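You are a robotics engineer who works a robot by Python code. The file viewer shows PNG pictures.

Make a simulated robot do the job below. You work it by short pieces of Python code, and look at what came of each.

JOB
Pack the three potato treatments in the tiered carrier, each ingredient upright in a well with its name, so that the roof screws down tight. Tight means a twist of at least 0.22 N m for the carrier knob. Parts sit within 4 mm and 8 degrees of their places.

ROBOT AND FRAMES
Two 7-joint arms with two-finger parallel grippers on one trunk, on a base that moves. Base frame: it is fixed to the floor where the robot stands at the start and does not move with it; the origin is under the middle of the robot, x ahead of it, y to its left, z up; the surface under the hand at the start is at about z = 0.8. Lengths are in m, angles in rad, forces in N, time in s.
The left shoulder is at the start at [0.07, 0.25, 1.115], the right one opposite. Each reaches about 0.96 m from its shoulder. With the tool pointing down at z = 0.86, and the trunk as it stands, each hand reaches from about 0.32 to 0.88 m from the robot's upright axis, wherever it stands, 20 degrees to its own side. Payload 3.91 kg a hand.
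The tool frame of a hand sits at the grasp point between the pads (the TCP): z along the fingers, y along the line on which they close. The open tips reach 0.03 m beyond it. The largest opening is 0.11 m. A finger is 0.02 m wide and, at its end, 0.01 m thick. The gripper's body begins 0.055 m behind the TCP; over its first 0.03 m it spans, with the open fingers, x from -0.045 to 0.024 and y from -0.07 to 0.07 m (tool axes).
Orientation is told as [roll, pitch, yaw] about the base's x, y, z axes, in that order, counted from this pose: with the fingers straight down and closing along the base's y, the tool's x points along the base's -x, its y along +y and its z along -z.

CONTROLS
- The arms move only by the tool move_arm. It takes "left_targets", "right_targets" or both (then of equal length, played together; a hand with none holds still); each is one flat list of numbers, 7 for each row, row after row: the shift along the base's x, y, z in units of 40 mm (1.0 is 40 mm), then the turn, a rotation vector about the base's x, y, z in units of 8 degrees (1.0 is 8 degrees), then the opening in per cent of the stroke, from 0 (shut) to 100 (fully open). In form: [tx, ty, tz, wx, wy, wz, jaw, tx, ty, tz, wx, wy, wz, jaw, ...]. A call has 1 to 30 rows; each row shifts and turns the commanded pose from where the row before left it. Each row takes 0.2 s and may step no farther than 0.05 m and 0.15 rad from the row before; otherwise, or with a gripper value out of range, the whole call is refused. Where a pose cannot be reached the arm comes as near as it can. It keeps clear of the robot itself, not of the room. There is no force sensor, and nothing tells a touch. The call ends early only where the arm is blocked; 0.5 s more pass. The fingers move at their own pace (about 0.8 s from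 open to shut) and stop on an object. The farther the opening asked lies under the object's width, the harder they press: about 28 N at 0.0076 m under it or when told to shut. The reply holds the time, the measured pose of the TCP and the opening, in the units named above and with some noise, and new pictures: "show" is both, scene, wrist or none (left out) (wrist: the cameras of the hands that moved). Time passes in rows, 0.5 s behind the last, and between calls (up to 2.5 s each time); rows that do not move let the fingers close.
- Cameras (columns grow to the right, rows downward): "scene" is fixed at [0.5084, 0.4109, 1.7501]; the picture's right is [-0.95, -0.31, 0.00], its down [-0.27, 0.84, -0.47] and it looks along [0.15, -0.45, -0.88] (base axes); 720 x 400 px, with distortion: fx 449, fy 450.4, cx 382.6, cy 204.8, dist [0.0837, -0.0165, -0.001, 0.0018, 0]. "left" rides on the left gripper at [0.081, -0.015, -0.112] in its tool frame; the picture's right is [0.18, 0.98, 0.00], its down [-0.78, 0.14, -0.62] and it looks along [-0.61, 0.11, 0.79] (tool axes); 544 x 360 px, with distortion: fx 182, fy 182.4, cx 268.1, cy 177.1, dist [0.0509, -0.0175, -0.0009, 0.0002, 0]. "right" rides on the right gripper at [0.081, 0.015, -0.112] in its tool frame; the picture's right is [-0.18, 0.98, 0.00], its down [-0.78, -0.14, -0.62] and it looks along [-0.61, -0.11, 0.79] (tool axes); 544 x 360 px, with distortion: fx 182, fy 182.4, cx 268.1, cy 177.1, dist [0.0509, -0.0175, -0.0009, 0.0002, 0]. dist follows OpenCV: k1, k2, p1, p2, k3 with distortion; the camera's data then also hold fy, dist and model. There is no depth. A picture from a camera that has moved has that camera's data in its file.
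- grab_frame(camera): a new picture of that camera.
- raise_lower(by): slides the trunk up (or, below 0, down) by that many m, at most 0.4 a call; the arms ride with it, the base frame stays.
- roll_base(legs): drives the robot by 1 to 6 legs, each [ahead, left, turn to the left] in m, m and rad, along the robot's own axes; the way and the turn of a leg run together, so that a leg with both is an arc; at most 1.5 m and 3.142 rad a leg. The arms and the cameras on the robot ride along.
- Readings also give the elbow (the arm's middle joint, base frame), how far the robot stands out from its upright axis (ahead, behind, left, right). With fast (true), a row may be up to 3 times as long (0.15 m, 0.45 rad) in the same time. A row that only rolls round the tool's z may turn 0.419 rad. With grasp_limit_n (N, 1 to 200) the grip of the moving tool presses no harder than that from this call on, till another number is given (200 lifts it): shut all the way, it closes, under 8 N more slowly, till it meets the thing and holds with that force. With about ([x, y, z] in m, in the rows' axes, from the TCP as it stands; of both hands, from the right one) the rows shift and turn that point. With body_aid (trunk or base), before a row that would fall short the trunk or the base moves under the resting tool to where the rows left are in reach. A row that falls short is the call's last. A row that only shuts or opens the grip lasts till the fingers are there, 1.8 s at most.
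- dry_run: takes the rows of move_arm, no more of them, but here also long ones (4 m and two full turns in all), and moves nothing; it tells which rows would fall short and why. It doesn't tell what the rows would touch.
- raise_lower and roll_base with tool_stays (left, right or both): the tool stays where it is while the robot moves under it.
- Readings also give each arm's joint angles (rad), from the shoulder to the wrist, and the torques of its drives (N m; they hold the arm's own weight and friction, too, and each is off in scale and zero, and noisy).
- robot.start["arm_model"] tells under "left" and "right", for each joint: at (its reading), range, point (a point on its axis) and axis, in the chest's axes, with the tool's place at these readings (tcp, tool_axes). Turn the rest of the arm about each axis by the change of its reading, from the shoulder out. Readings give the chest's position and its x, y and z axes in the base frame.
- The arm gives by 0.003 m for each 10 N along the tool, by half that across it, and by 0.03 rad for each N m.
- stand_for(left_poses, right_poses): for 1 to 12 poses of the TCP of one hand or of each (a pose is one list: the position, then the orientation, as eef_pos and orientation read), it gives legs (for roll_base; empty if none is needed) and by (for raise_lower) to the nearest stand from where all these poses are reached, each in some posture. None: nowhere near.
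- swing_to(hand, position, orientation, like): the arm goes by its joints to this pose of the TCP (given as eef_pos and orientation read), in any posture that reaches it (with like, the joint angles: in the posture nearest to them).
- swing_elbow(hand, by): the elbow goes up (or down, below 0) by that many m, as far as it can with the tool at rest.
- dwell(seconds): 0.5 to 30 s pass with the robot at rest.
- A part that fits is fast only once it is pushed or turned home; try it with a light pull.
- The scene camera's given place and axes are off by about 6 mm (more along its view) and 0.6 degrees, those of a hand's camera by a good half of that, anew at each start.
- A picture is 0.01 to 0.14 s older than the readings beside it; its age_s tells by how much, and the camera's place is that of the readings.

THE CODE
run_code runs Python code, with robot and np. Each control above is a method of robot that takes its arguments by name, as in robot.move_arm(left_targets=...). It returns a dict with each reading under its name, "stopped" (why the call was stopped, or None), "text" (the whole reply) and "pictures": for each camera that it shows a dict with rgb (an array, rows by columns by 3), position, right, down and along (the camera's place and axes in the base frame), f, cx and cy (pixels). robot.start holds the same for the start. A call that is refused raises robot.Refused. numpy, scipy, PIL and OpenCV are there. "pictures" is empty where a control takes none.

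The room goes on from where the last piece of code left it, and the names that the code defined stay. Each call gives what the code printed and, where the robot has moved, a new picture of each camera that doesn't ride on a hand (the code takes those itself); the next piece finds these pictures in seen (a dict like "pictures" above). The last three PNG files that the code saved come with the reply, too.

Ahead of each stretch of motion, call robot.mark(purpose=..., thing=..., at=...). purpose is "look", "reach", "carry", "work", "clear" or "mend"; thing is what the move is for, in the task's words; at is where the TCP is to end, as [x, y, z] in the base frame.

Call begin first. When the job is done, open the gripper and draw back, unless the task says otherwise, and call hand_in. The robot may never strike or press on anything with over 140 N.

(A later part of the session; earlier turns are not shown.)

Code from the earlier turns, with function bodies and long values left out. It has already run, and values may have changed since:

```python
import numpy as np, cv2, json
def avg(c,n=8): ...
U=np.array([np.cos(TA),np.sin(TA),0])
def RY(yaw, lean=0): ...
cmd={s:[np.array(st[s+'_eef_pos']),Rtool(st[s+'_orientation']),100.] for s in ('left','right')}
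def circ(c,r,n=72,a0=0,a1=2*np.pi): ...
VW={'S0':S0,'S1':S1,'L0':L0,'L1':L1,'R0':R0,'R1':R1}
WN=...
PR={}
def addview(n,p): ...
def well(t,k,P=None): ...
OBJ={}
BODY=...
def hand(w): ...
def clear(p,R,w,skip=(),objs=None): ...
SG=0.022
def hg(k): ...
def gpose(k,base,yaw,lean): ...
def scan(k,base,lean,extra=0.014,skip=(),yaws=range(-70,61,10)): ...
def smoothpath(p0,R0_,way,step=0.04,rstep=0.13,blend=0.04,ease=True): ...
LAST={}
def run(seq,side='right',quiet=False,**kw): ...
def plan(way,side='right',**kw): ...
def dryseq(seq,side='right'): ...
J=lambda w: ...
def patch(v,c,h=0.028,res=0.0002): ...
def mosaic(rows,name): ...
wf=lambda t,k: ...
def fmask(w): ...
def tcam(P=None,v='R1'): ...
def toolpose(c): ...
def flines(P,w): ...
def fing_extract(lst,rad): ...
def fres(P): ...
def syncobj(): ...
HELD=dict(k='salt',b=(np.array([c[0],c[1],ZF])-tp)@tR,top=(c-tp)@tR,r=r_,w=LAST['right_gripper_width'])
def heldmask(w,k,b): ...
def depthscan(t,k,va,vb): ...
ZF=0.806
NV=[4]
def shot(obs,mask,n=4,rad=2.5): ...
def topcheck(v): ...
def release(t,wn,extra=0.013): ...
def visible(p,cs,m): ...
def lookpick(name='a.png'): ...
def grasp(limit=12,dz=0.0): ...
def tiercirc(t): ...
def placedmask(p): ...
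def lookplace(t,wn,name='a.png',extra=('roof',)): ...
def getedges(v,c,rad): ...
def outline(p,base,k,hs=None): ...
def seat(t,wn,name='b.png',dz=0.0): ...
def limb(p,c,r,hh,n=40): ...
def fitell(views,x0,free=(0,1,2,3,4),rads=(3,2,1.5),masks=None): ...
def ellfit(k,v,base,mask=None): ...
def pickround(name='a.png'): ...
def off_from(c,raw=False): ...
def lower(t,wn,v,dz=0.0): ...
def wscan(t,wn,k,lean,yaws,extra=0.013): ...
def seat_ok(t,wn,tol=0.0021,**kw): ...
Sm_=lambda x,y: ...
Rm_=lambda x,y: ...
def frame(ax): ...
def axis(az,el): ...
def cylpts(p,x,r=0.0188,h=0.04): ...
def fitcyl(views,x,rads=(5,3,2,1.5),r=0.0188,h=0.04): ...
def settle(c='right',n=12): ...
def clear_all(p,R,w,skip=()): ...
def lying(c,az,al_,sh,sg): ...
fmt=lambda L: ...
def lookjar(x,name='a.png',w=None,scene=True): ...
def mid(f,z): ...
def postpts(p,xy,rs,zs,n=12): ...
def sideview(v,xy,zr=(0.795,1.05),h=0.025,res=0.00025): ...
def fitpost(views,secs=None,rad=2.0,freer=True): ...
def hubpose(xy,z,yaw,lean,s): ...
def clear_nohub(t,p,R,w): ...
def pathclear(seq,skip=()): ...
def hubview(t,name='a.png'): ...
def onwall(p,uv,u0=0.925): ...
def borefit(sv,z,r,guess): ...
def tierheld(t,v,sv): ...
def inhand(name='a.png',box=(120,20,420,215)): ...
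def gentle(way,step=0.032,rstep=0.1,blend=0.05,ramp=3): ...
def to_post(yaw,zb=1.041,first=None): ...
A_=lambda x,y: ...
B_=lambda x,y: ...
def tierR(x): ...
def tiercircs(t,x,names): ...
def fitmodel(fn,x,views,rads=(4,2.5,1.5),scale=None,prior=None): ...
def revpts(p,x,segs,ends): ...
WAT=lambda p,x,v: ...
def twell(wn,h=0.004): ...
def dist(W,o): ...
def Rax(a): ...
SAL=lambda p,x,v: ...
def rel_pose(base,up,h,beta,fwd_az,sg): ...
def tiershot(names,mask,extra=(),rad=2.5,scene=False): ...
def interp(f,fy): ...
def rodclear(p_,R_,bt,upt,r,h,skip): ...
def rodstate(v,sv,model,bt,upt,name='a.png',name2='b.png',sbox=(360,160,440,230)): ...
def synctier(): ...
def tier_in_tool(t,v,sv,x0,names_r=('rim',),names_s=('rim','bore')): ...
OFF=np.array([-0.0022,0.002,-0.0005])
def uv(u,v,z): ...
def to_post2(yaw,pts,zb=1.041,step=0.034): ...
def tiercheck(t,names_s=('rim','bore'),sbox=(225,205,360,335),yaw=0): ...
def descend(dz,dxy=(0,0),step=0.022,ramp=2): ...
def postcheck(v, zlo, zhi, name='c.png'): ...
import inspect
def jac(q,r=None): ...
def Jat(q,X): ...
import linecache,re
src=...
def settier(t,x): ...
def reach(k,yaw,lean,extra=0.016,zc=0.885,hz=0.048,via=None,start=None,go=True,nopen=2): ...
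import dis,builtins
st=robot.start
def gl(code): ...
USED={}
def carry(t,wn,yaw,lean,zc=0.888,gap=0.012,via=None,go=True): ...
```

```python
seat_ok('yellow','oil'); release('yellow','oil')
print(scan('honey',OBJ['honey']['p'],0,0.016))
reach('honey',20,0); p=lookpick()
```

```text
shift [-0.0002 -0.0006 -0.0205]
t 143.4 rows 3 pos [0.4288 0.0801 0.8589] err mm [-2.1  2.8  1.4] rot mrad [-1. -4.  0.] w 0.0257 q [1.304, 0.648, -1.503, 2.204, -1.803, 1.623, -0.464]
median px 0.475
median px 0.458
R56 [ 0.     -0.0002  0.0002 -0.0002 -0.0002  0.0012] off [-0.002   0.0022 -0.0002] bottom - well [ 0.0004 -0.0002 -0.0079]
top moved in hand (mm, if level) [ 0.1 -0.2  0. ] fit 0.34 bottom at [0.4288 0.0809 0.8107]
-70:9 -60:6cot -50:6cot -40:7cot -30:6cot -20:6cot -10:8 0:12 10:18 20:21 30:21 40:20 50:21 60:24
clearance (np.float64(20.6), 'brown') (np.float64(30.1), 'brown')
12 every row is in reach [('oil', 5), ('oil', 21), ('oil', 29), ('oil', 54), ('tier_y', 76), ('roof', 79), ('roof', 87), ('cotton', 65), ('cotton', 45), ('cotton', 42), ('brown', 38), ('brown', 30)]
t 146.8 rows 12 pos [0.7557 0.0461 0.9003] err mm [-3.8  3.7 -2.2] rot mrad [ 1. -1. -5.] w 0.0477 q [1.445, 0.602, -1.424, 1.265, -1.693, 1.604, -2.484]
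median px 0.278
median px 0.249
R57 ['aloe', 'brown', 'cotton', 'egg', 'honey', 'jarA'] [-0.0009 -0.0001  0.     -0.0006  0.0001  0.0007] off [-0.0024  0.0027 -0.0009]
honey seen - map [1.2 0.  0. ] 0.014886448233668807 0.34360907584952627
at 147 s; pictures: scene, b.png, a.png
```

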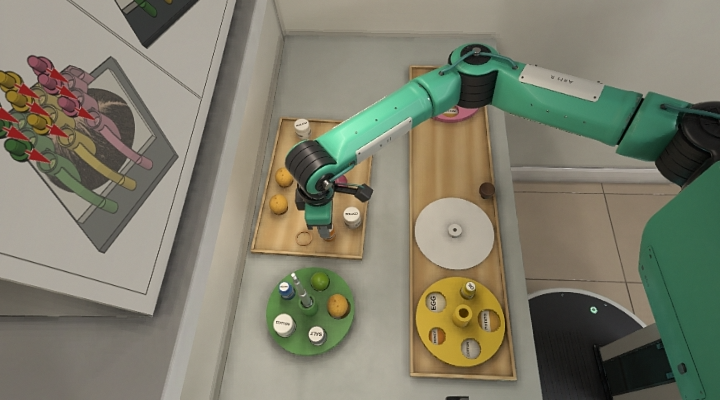

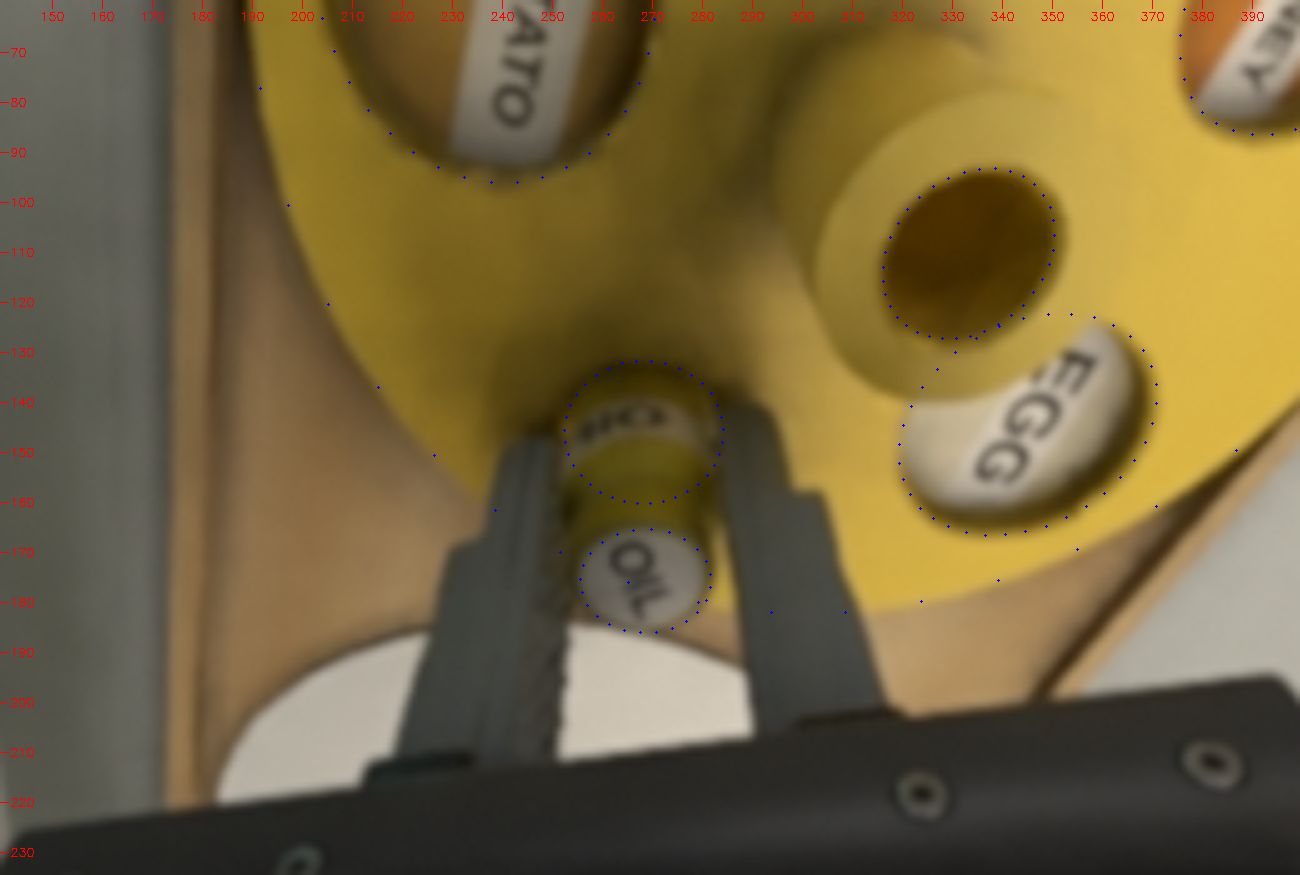

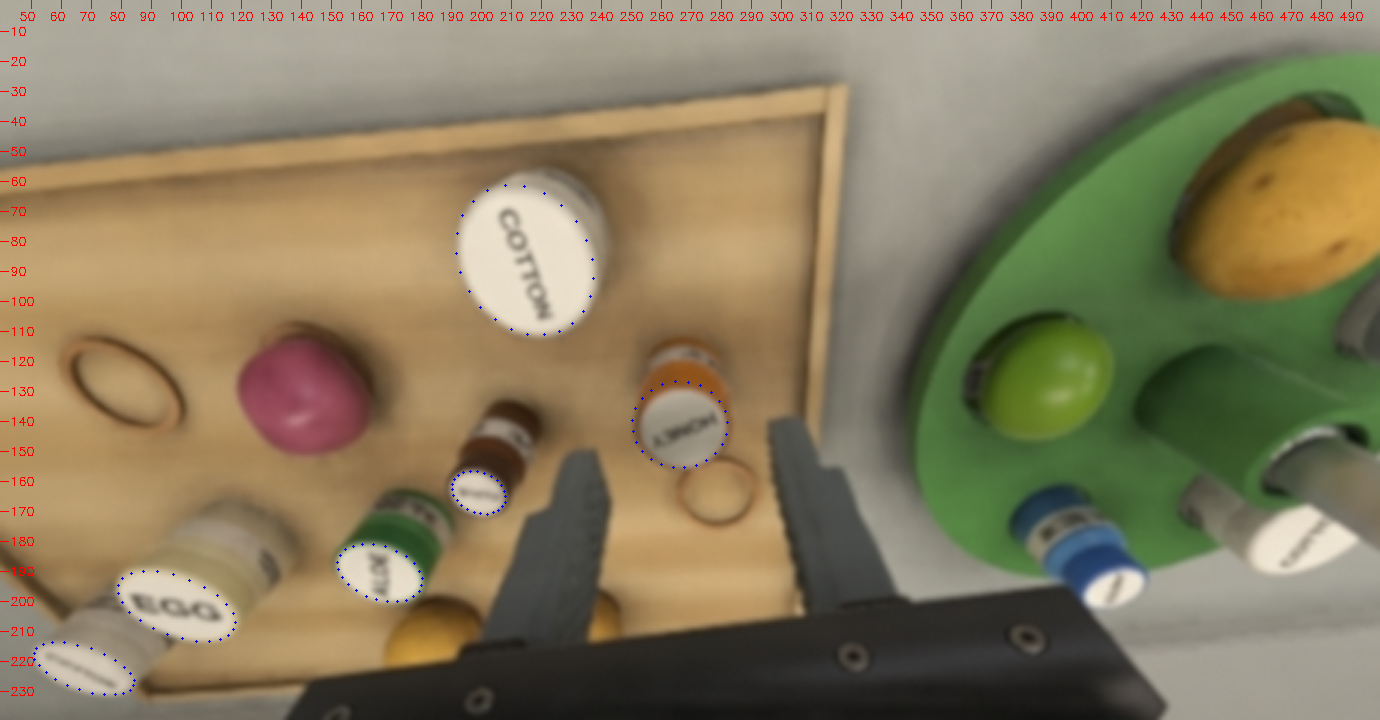

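```python
p=grasp()
carry('yellow','honey',22,0,zc=0.872)
lookplace('yellow','honey')
```

```text
t 148.6 rows 5 pos [0.7566 0.0458 0.8559] err mm [-4.2  4.1  1. ] rot mrad [4. 1. 2.] w 0.0308 q [1.388, 0.595, -1.445, 1.244, -1.723, 1.538, -2.503]
median px 0.257
median px 0.225
moved by grip [-0.1  0.3] fit 0.19
R58 ['brown', 'cotton', 'egg', 'jarA'] bottom in tool [-0.0007 -0.0001  0.0489] planned [0.    0.    0.048]
12 every row is in reach hand ('tier_y', 24) load [29, 32, 40, 58, 60, 65, 74, 56, 53, 34, 27, 12]
t 151.5 rows 12 pos [0.4632 0.1895 0.8775] err mm [-3.6  4.5 -2.5] rot mrad [ 4. -4.  2.] w 0.0311 q [1.37, 0.391, -1.482, 1.895, -1.751, 1.637, -1.684]
median px 0.364
median px 0.369
R59 [-0.0008  0.0004 -0.0007 -0.0007  0.0003  0.0003] off [-0.0022  0.0026 -0.001 ] bottom - well [0.0002 0.0017 0.0106]
top moved in hand (mm, if level) [0.1 0.  0. ] fit 0.3 bottom at [0.4654 0.1889 0.8292]
at 151 s; pictures: scene, a.png
```

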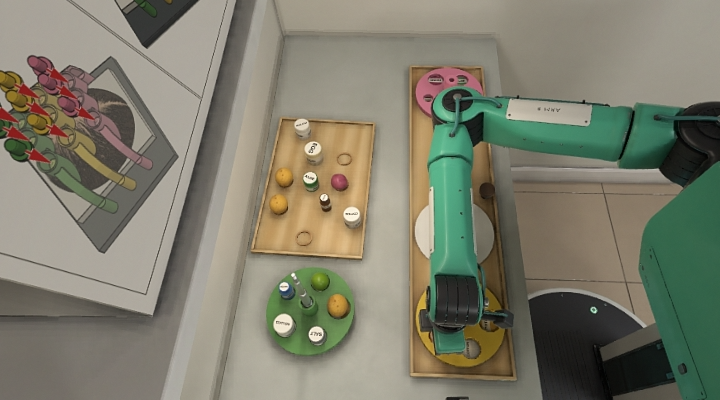

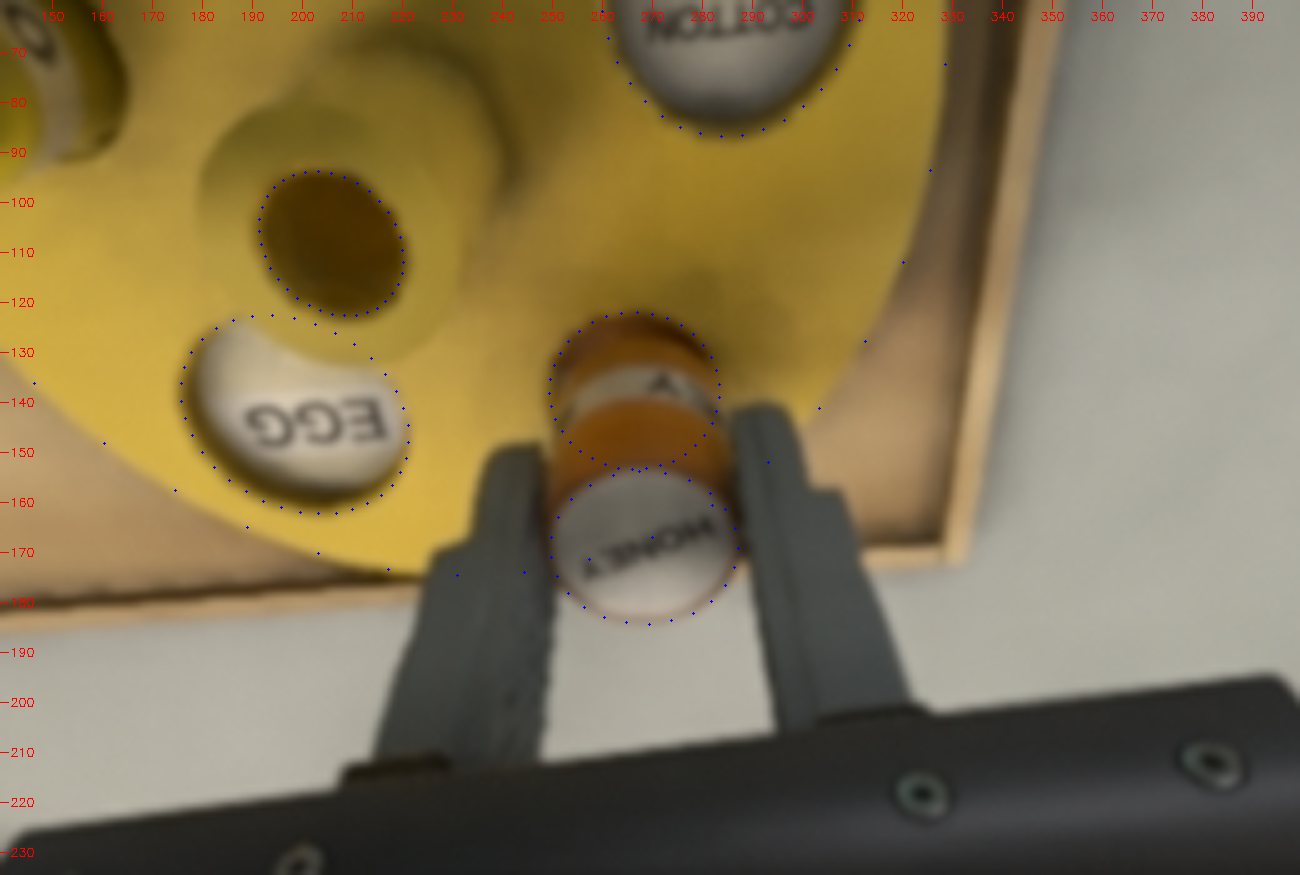

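```python
seat_ok('yellow','honey'); release('yellow','honey')
print(scan('cotton',OBJ['cotton']['p'],0,0.016)); _=wscan('yellow','cotton','cotton',0,range(-70,11,10))
reach('cotton',-5,0); p=lookpick()
```

```text
shift [-0.0001 -0.0007 -0.02  ]
t 152.3 rows 3 pos [0.4645 0.1871 0.8595] err mm [-2.1  2.8 -0.5] rot mrad [ 2. -5.  2.] w 0.0311 q [1.346, 0.394, -1.504, 1.892, -1.782, 1.614, -1.691]
median px 0.429
median px 0.399
R60 [-0.0008  0.0003  0.      0.0002  0.0008 -0.0004] off [-0.0023  0.0025 -0.0005] bottom - well [-0.0004  0.0005 -0.008 ]
top moved in hand (mm, if level) [-0.2 -0.5  0. ] fit 0.37 bottom at [0.4649 0.1877 0.8105]
-70:23 -60:28 -50:35 -40:42 -30:47 -20:52 -10:54 0:49 10:46 20:40 30:33 40:27 50:21 60:18
-70:12hone -60:16hone -50:22hone -40:28hone -30:27tier -20:22tier -10:16tier 0:9tier 10:4tier
clearance (np.float64(51.5), 'onion') (np.float64(56.7), 'brown')
11 every row is in reach [('honey', 5), ('honey', 30), ('honey', 34), ('honey', 49), ('tier_y', 75), ('tier_y', 90), ('tier_g', 93), ('tier_g', 96), ('brown', 97), ('brown', 70), ('brown', 57)]
t 156.8 rows 11 pos [ 0.718  -0.0056  0.9027] err mm [-2.5  1.3  0.2] rot mrad [ 1. -3.  0.] w 0.0544 q [1.405, 0.764, -1.386, 1.494, -1.7, 1.628, -1.99]
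median px 0.437
median px 0.302
R61 ['brown', 'cotton'] [ 0.0004  0.0006  0.0002  0.0007 -0.0004 -0.0001] off [-0.0023  0.0019 -0.    ]
cotton seen - map [0.8 0.6 0. ] 0.017544227553253022 0.2820744475404858
at 157 s; pictures: scene, b.png, a.png
```

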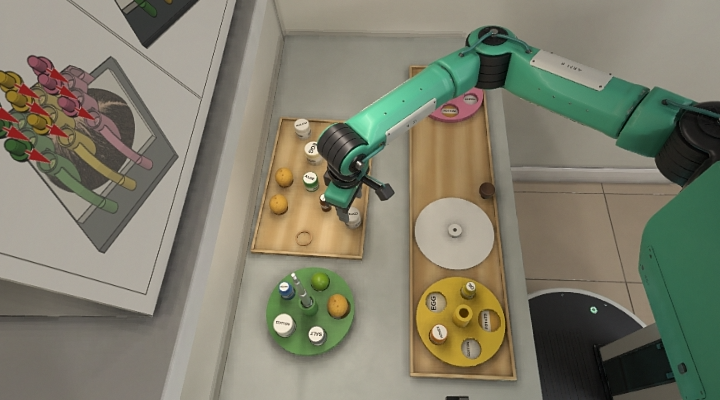

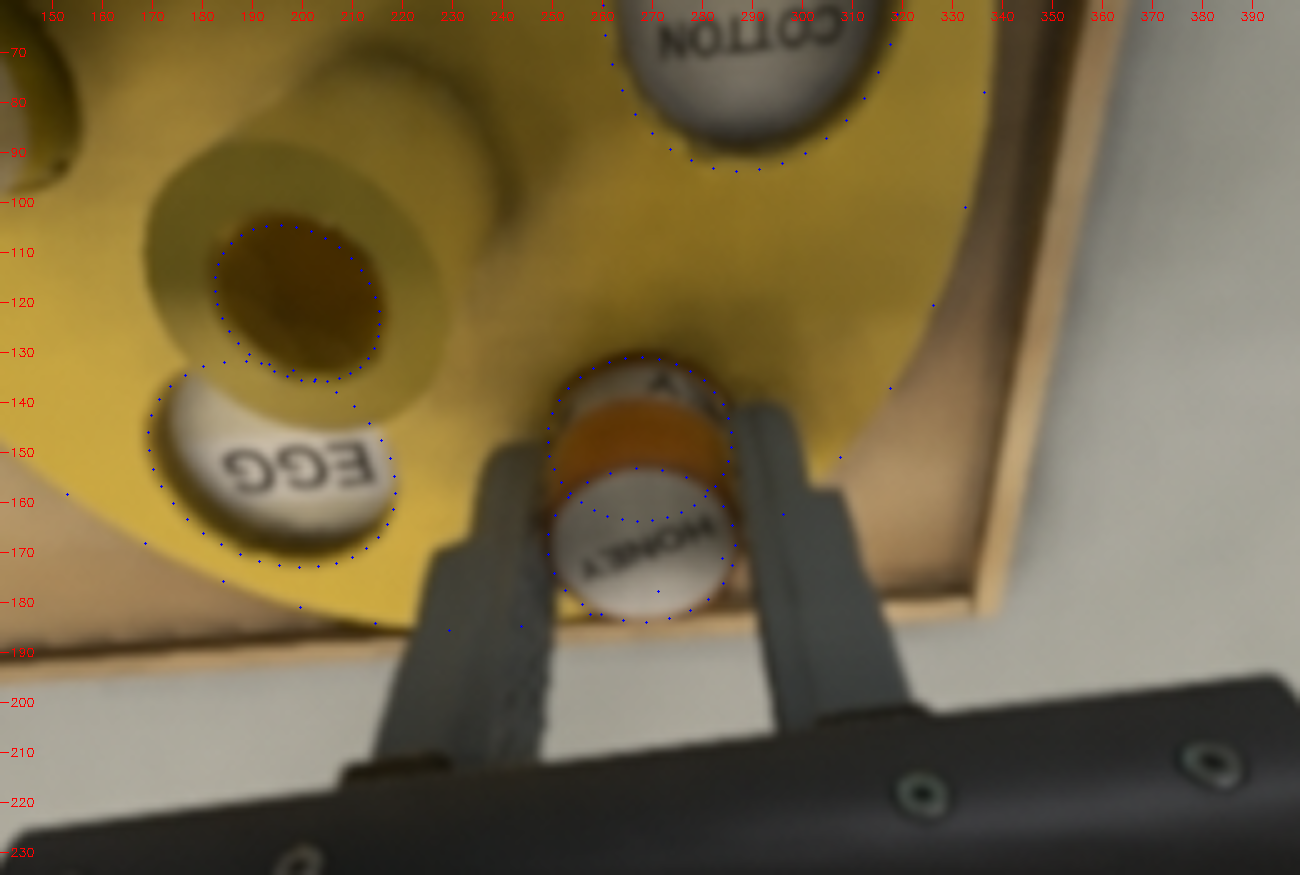

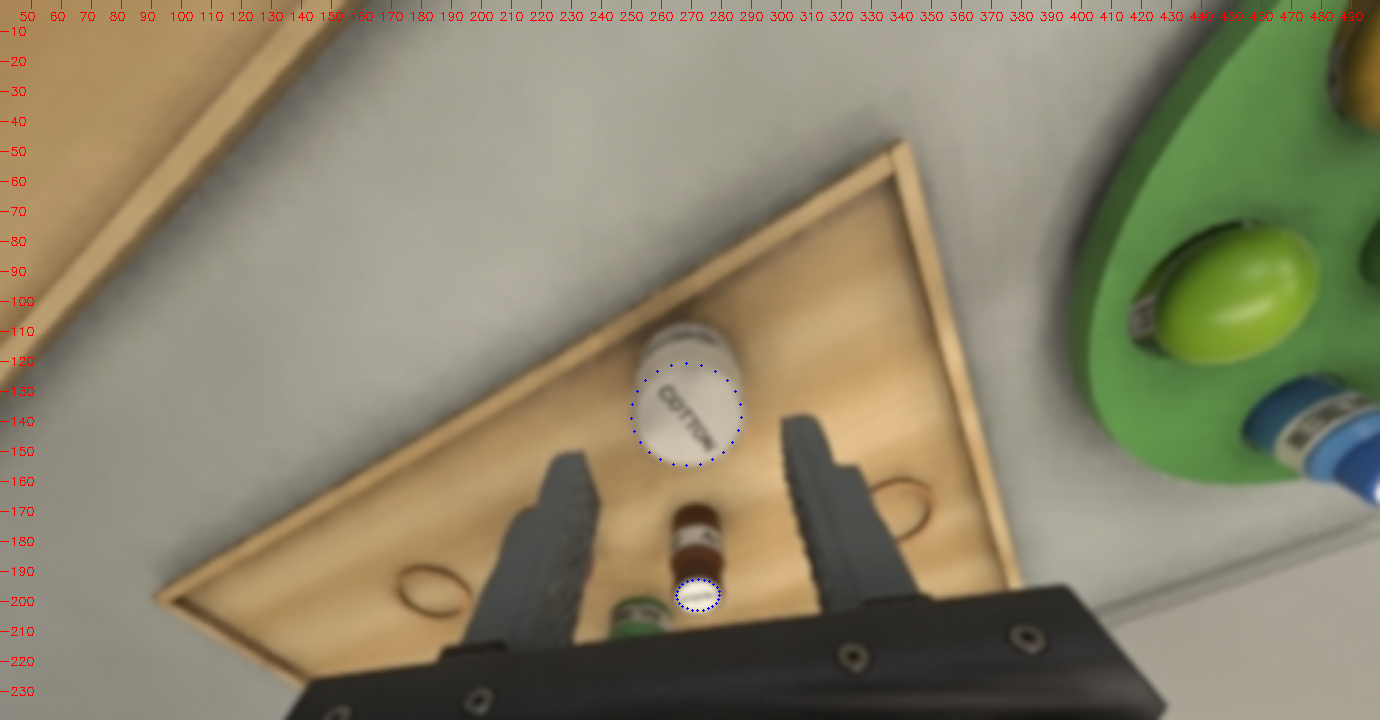

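```python
def newview(c,n=6):
    NV[0]+=1; v='%s%d'%(c[0].upper(),NV[0]); addview(v,avg(c,n)); return v
def fit_tier(t,views,names,x0=None):
    x0=np.r_[PR[t][:2],ZF,0,0,PR[t][2]] if x0 is None else x0
    return fitmodel(lambda p,x,v_:tiercircs(t,x,names),x0,views,rads=(2.5,1.5),prior=(x0,np.array([.005,.005,.00005,.0003,.0003,.1])))
S_ref='S52'; L_ref='L50'; print(S_ref in VW)
sv=newview('scene'); lv=newview('left'); VW[lv].update({k:VW[L_ref][k] for k in ('position','right','down','along')})
nm=['rim','bore','potato','egg','cotton']
for v_ in (S_ref,sv,L_ref,lv,'R59','R60'): 
    x,e=fit_tier('yellow',[v_],nm); print(v_,np.round((x[:2]-PR['yellow'][:2])*1000,1),round(np.degrees(x[5]-PR['yellow'][2]),2),e)
```

```text
True
S52 [-0.1  0.1] -0.24 0.19
S62 [-0.8 -0.2] -0.26 0.11
L50 [ 1.  -1.5] 0.2 0.19
L63 [ 0.1 -1.9] 0.48 0.2
R59 [ 0.1 -0.1] -0.44 0.29
R60 [-1.1  0.2] -0.69 0.25
at 157 s; pictures: none, as the robot has not moved
```

```python
def movetier(t,dxy,dyaw=0):
    PR[t][:2]+=dxy; PR[t][2]+=dyaw; settier(t,np.r_[PR[t][:2],ZF,0,0,PR[t][2]])
movetier('yellow',np.array([-0.0009,-0.0002]),np.radians(-0.3))
TREF={'yellow':sv}
def track(t,tol=0.0005):
    full={o['placed'][1] for o in OBJ.values() if o.get('placed') and o['placed'][0]==t}
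    nm=['rim','bore']+[w for w in WN[t] if w not in full]; sv=newview('scene')
    a,_=fit_tier(t,[TREF[t]],nm); b,e=fit_tier(t,[sv],nm); d=b-a; print(t,'slid mm',np.round(d[:2]*1000,1),'deg',round(np.degrees(d[5]),2),e)
    if np.hypot(*d[:2])>tol or abs(d[5])>0.01: movetier(t,d[:2],d[5] if len(nm)>2 else 0); TREF[t]=sv
p=grasp()
carry('yellow','cotton',-25,0,zc=0.876,via=[(np.array([0.52,0.17,0.876+0.048]),RY(-17,0),0)])
lookplace('yellow','cotton')
```

```text
t 159.5 rows 5 pos [ 0.7188 -0.0036  0.8564] err mm [-2.6  2.6  2.4] rot mrad [ 1. -1.  0.] w 0.0367 q [1.342, 0.754, -1.395, 1.473, -1.742, 1.569, -1.998]
median px 0.2
median px 0.2
moved by grip [-0.5  1.2] fit 0.31
R64 [] bottom in tool [0.0002 0.0001 0.0506] planned [0.    0.    0.048]
14 every row is in reach hand ('tier_y', 25) load [41, 44, 76, 90, 82, 80, 69, 56, 31, 19, 13, 16, 24, 12]
t 163.4 rows 14 pos [0.3986 0.1853 0.8815] err mm [ 1.  -1.1 -0.1] rot mrad [ 0. -1. -1.] w 0.0367 q [1.342, 0.34, -1.461, 2.037, -1.754, 1.696, -0.682]
median px 0.203
median px 0.199
R65 [ 0.0001 -0.0003  0.0006 -0.0001 -0.0007  0.0005] off [-0.0011  0.0011 -0.0001] bottom - well [ 0.0027 -0.0023  0.0131]
top moved in hand (mm, if level) [ 0.8 -0.5  0. ] fit 0.37 bottom at [0.3979 0.1863 0.8316]
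at 163 s; pictures: scene, a.png
```

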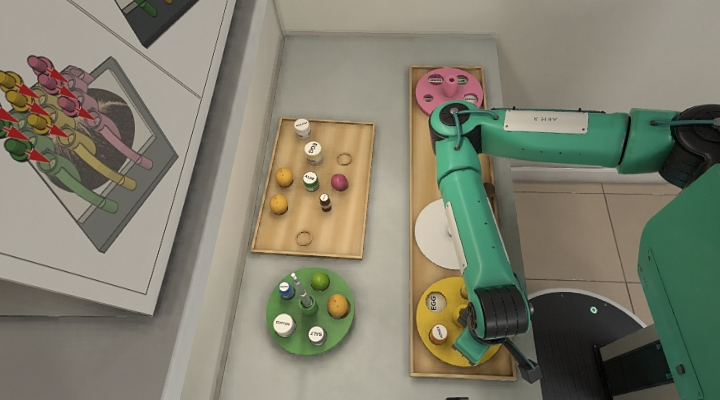

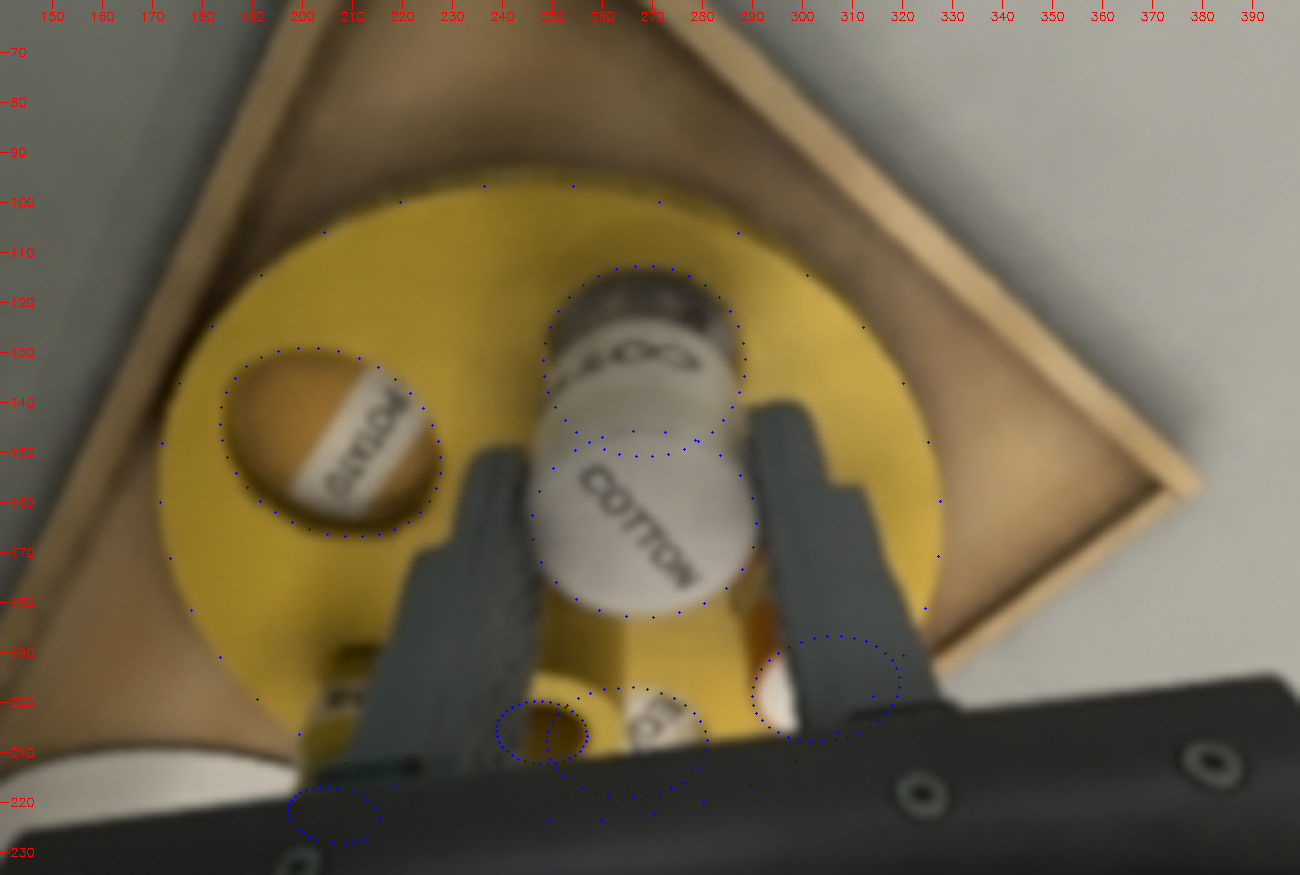

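```python
p0,Rc0,_=cmd['right']; d=np.array([-0.0018,0.0014,-0.0095])
run([(p0+d*[1,1,.6],Rc0,0),(p0+d,Rc0,0)])
lookplace('yellow','cotton')
```

```text
t 164.2 rows 2 pos [0.3945 0.1891 0.8722] err mm [-1.3  1.3  0.1] rot mrad [ 0. -1. -1.] w 0.0367 q [1.33, 0.332, -1.473, 2.032, -1.772, 1.688, -0.679]
median px 0.22
median px 0.211
R66 [ 0.0002 -0.     -0.0005  0.0003 -0.0004  0.0011] off [-0.0017  0.0016  0.0001] bottom - well [-0.0005  0.0003  0.004 ]
top moved in hand (mm, if level) [ 0.6 -0.5  0. ] fit 0.33 bottom at [0.3948 0.1889 0.8226]
at 164 s; pictures: scene, a.png
```

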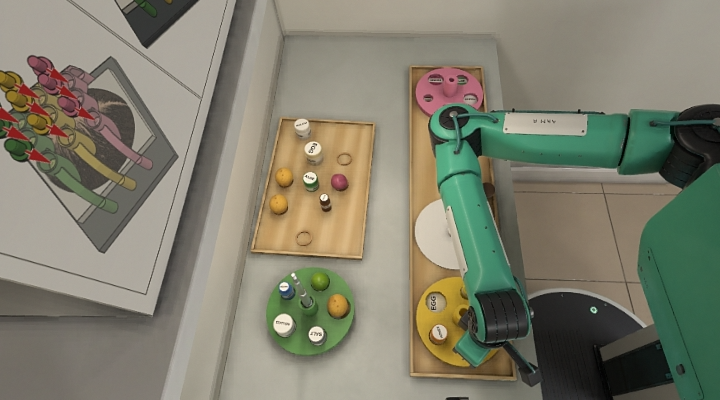

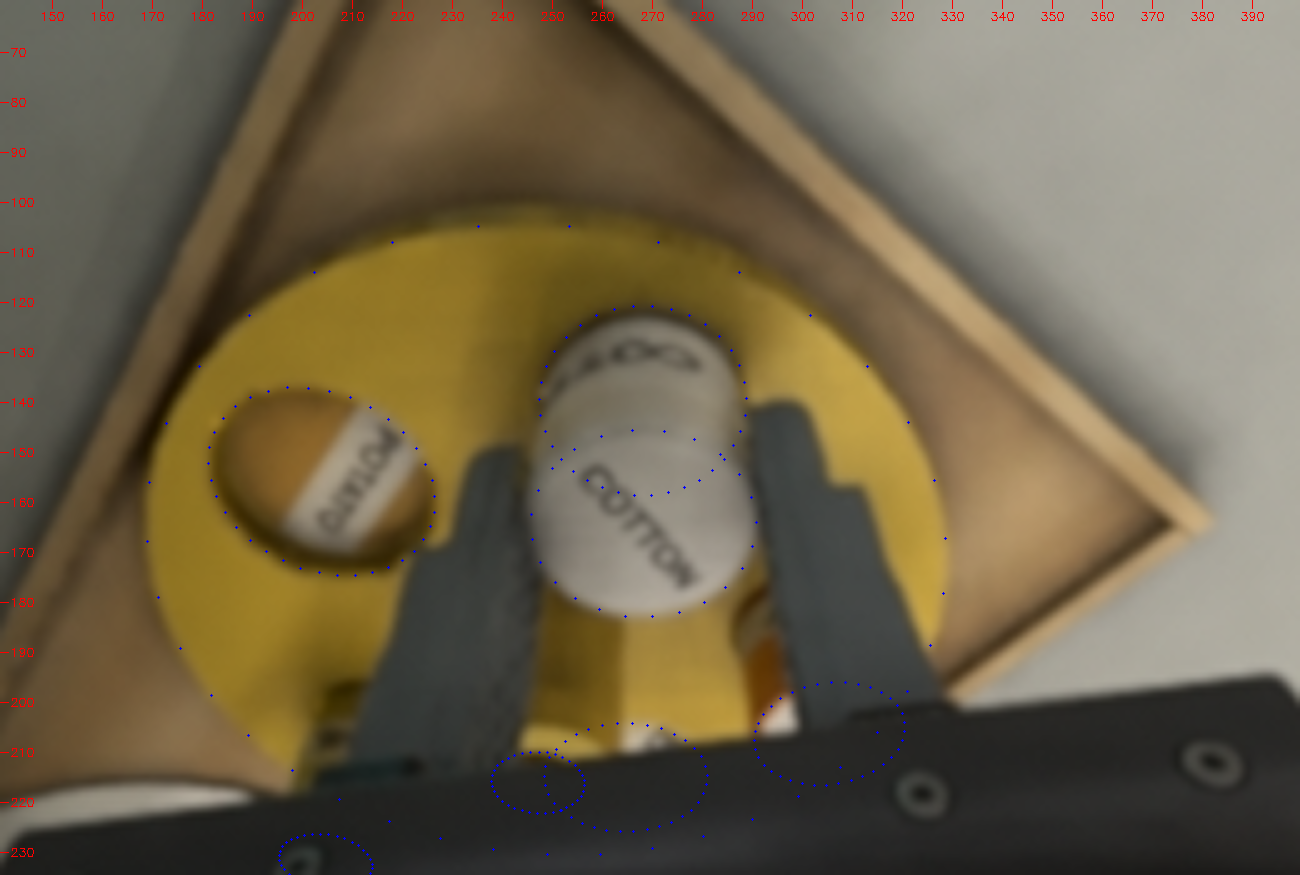

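```python
HELD['b']=HELD['b']+np.array([0.0005,-0.0004,0])@cmd['right'][1]
seat_ok('yellow','cotton'); release('yellow','cotton')
print(scan('egg',OBJ['egg']['p'],0,0.016)); _=wscan('yellow','egg','egg',0,range(-50,31,10))
reach('egg',-20,0); p=lookpick(); track('yellow')
```

```text
shift [ 0.0007 -0.0006 -0.0116]
t 165.2 rows 3 pos [0.3917 0.187  0.8597] err mm [-4.8 -0.2 -0.8] rot mrad [ 0. -1. -1.] w 0.0367 q [1.312, 0.333, -1.491, 2.033, -1.798, 1.674, -0.679]
median px 0.24
median px 0.211
R67 [ 0.0008  0.0003  0.001   0.0004 -0.001  -0.0006] off [-0.0024  0.0014 -0.0001] bottom - well [-0.0009 -0.0011 -0.0081]
top moved in hand (mm, if level) [ 0.6 -0.5  0. ] fit 0.43 bottom at [0.3944 0.1875 0.8105]
-70:39 -60:35 -50:32 -40:31 -30:32 -20:25 -10:20 0:18 10:18 20:18 30:18 40:19 50:21 60:21
-50:14oil -40:13oil -30:15oil -20:18hone -10:13hone 0:10hone 10:10hone 20:11hone 30:10hone
clearance (np.float64(25.2), 'aloe') (np.float64(37.5), 'aloe')
18 every row is in reach [('cotton', 5), ('tier_y', 25), ('tier_y', 22), ('tier_y', 24), ('oil', 40), ('oil', 67), ('roof', 78), ('roof', 78), ('roof', 81), ('roof', 90), ('brown', 92), ('brown', 60), ('brown', 37), ('brown', 35), ('aloe', 44), ('aloe', 44), ('aloe', 45), ('aloe', 38)]
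t 170.7 rows 18 pos [ 0.8654 -0.1386  0.9026] err mm [-4.   2.9  0.1] rot mrad [-2. -2. -2.] w 0.0577 q [1.447, 0.709, -1.349, 0.871, -1.738, 1.613, -2.295]
median px 0.209
median px 0.189
R68 ['aloe', 'egg', 'jarA'] [ 0.     -0.0005  0.0007 -0.0003 -0.0003  0.0007] off [-0.003   0.0024 -0.0001]
egg seen - map [-0.2 -0.2  0. ] 0.019656251321236204 0.17375920915465096
yellow slid mm [-1.2  0. ] deg 0.96 0.11
at 171 s; pictures: scene, b.png, a.png
```

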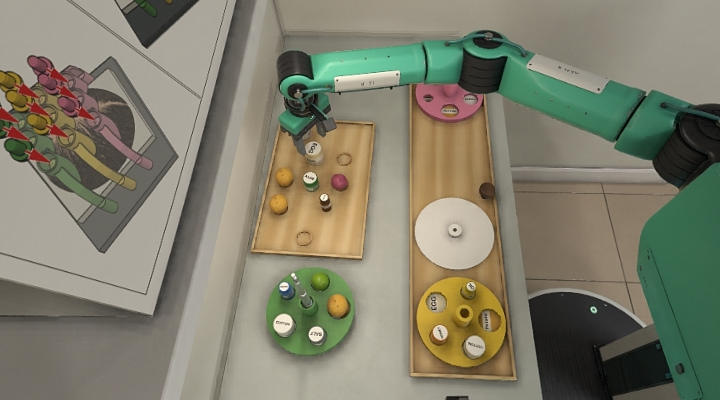

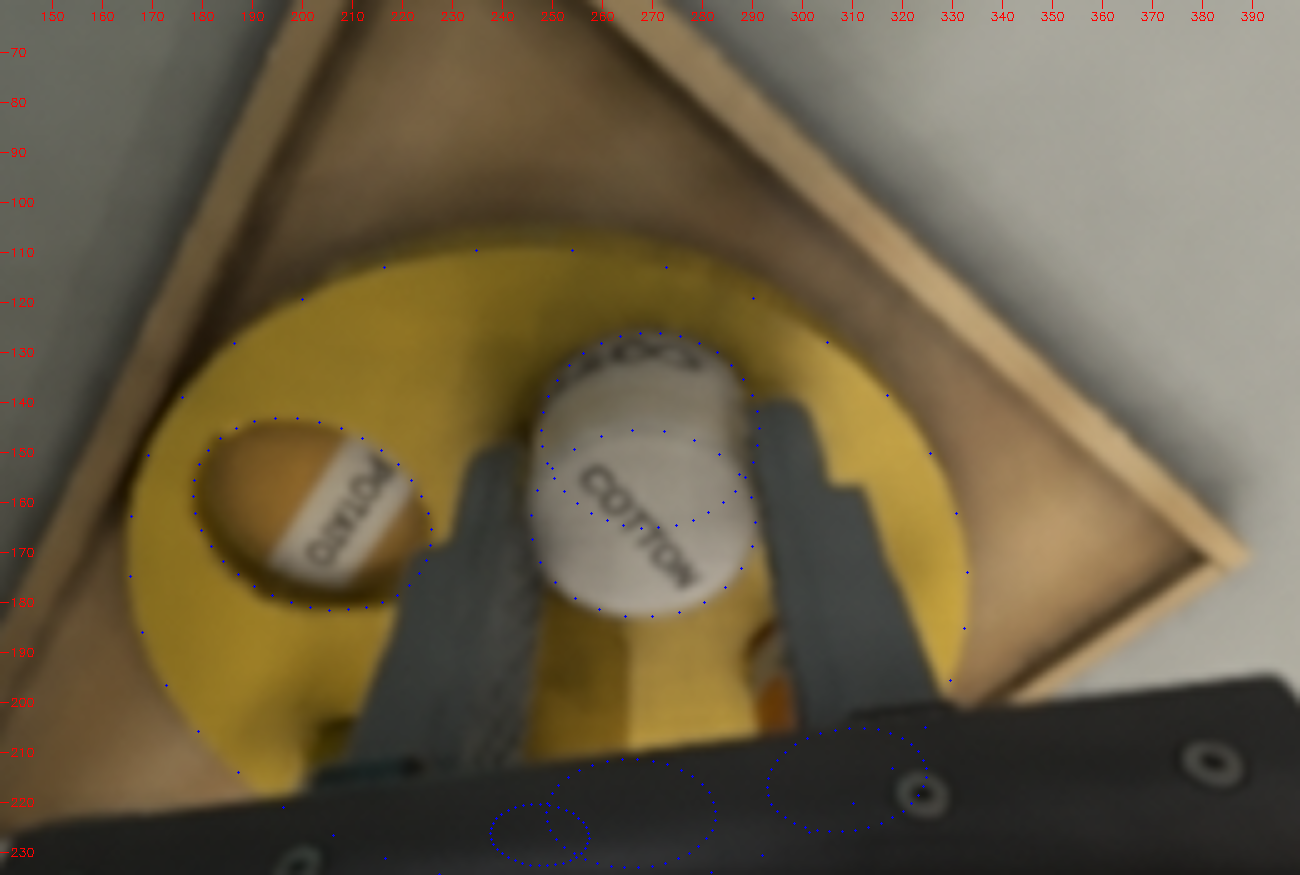

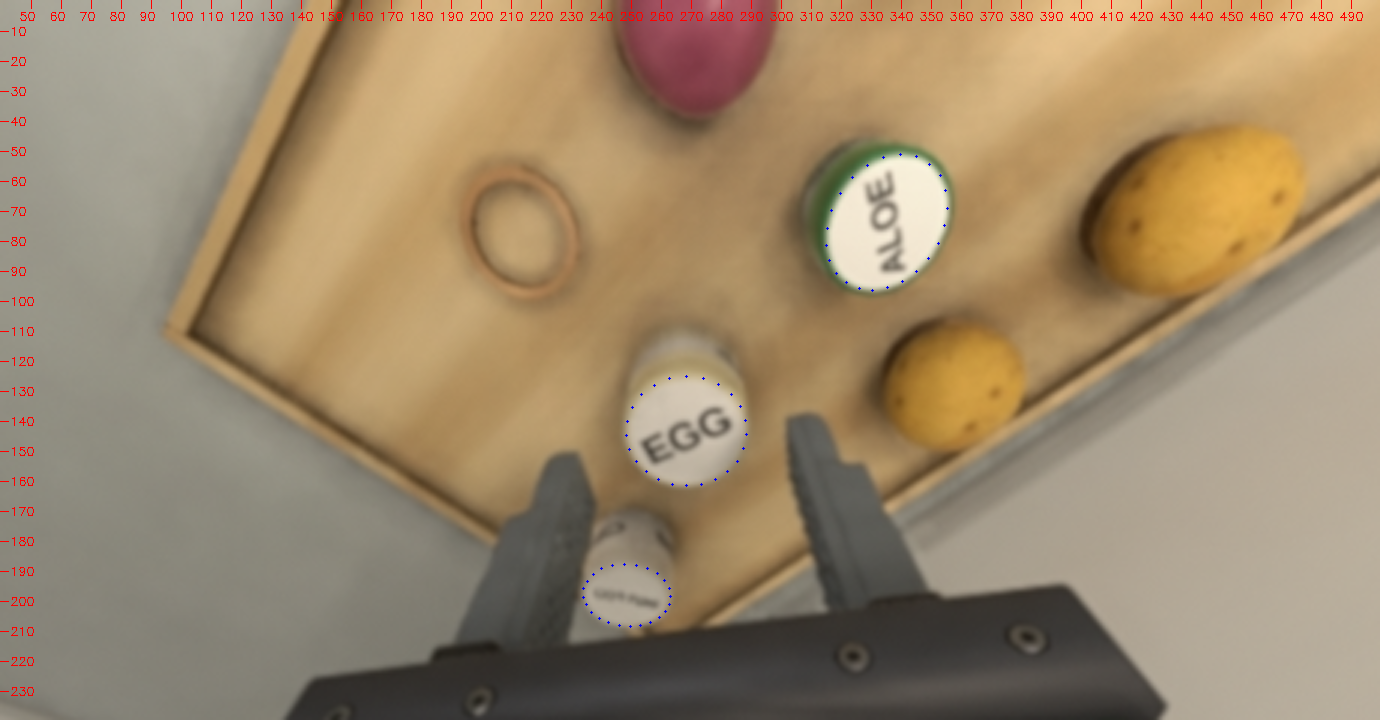

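```python
p=grasp()
carry('yellow','egg',-20,0,zc=0.872)
lookplace('yellow','egg')
```

```text
t 172.5 rows 5 pos [ 0.8671 -0.1403  0.8537] err mm [-3.   1.7 -0.4] rot mrad [-2.  1. -2.] w 0.0412 q [1.386, 0.688, -1.356, 0.826, -1.742, 1.541, -2.318]
median px 0.086
median px 0.094
moved by grip [ 0.7 -0.8] fit 0.33
R70 ['aloe'] bottom in tool [-0.0004  0.      0.0489] planned [0.    0.    0.048]
15 every row is in reach hand ('honey', 24) load [42, 41, 29, 26, 27, 36, 61, 94, 79, 69, 67, 54, 43, 22, 12]
t 176.5 rows 15 pos [0.4819 0.1233 0.8815] err mm [-3.4  3.9  1.6] rot mrad [-3.  3. -2.] w 0.041 q [1.335, 0.562, -1.415, 2.009, -1.742, 1.681, -1.019]
median px 0.238
median px 0.27
R71 [ 0.0001 -0.0007 -0.0001 -0.0013 -0.0012  0.0004] off [-0.0025  0.0025 -0.0002] bottom - well [-0.0009  0.001   0.0128]
top moved in hand (mm, if level) [-0.6 -0.2  0. ] fit 0.33 bottom at [0.4826 0.1223 0.8314]
at 177 s; pictures: scene, a.png
```

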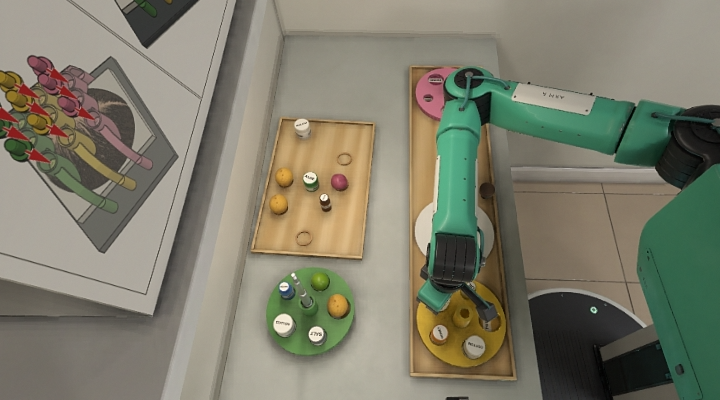

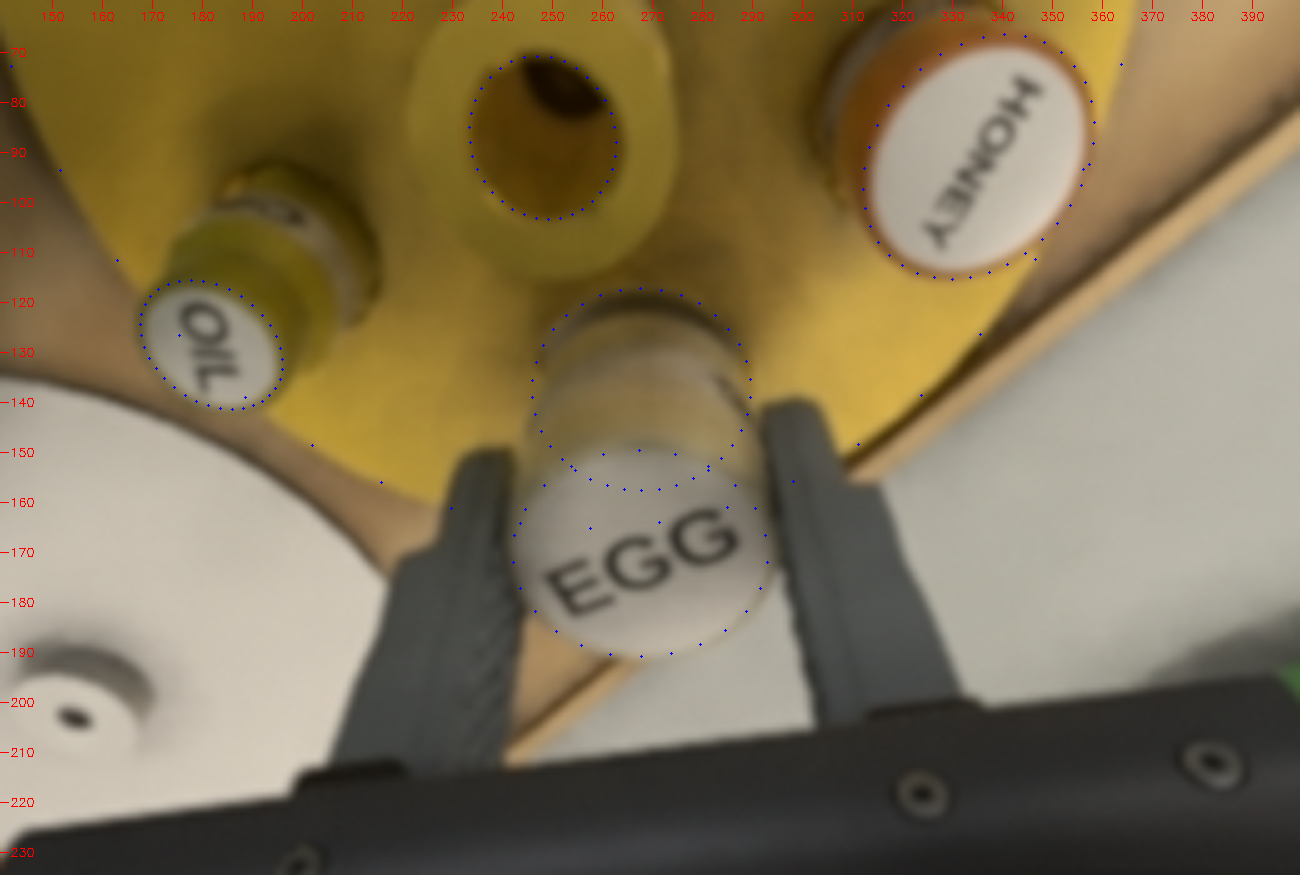

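```python
HELD['b']=HELD['b']+np.array([-0.0003,-0.0001,0])@cmd['right'][1]
seat_ok('yellow','egg'); release('yellow','egg')
for ln in (12,16,20):
    print(ln,[(y,clear_all(*gpose('pot2',OBJ['pot2']['p'],y,ln),0.059,('pot2',))[0],round(1000*(0.92-((hand(0.059)@RY(y,ln).T+gpose('pot2',OBJ['pot2']['p'],y,ln)[0])@U).max()))) for y in (0,10,17,25)])
    _=wscan('yellow','potato','pot2',ln,range(-10,51,10))
print(SG, BODY.min(0), BODY.max(0))
```

```text
shift [ 0.0008 -0.0002 -0.0209]
t 177.5 rows 3 pos [0.4827 0.1228 0.86  ] err mm [-3.4  3.6  0.9] rot mrad [-4.  1. -2.] w 0.041 q [1.306, 0.564, -1.438, 1.998, -1.78, 1.655, -1.028]
median px 0.214
median px 0.191
R72 [-0.0002 -0.0002  0.0006 -0.0007 -0.0002 -0.0009] off [-0.0024  0.0023 -0.0003] bottom - well [-0.0001  0.0002 -0.0084]
top moved in hand (mm, if level) [-0.3 -0.   0. ] fit 0.34 bottom at [0.4834 0.1215 0.8101]
12 [(0, ('pot1', np.float64(12.5)), 25), (10, ('pot1', np.float64(12.6)), 31), (17, ('pot1', np.float64(12.3)), 35), (25, ('pot1', np.float64(10.5)), 30)]
-10:7cott 0:9cott 10:12cott 20:16cott 30:17oil 40:13oil 50:13oil
16 [(0, ('pot1', np.float64(12.4)), 32), (10, ('pot1', np.float64(12.9)), 38), (17, ('pot1', np.float64(12.3)), 42), (25, ('pot1', np.float64(10.0)), 37)]
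-10:7cott 0:10cott 10:12cott 20:16cott 30:17oil 40:14oil 50:13oil
20 [(0, ('pot1', np.float64(12.4)), 38), (10, ('pot1', np.float64(13.1)), 44), (17, ('pot1', np.float64(12.3)), 48), (25, ('pot1', np.float64(9.6)), 43)]
-10:8cott 0:10cott 10:12cott 20:16cott 30:16oil 40:15oil 50:13oil
0.022 [-0.05 -0.07 -0.25] [ 0.115  0.07  -0.055]
at 178 s; pictures: scene, b.png
```

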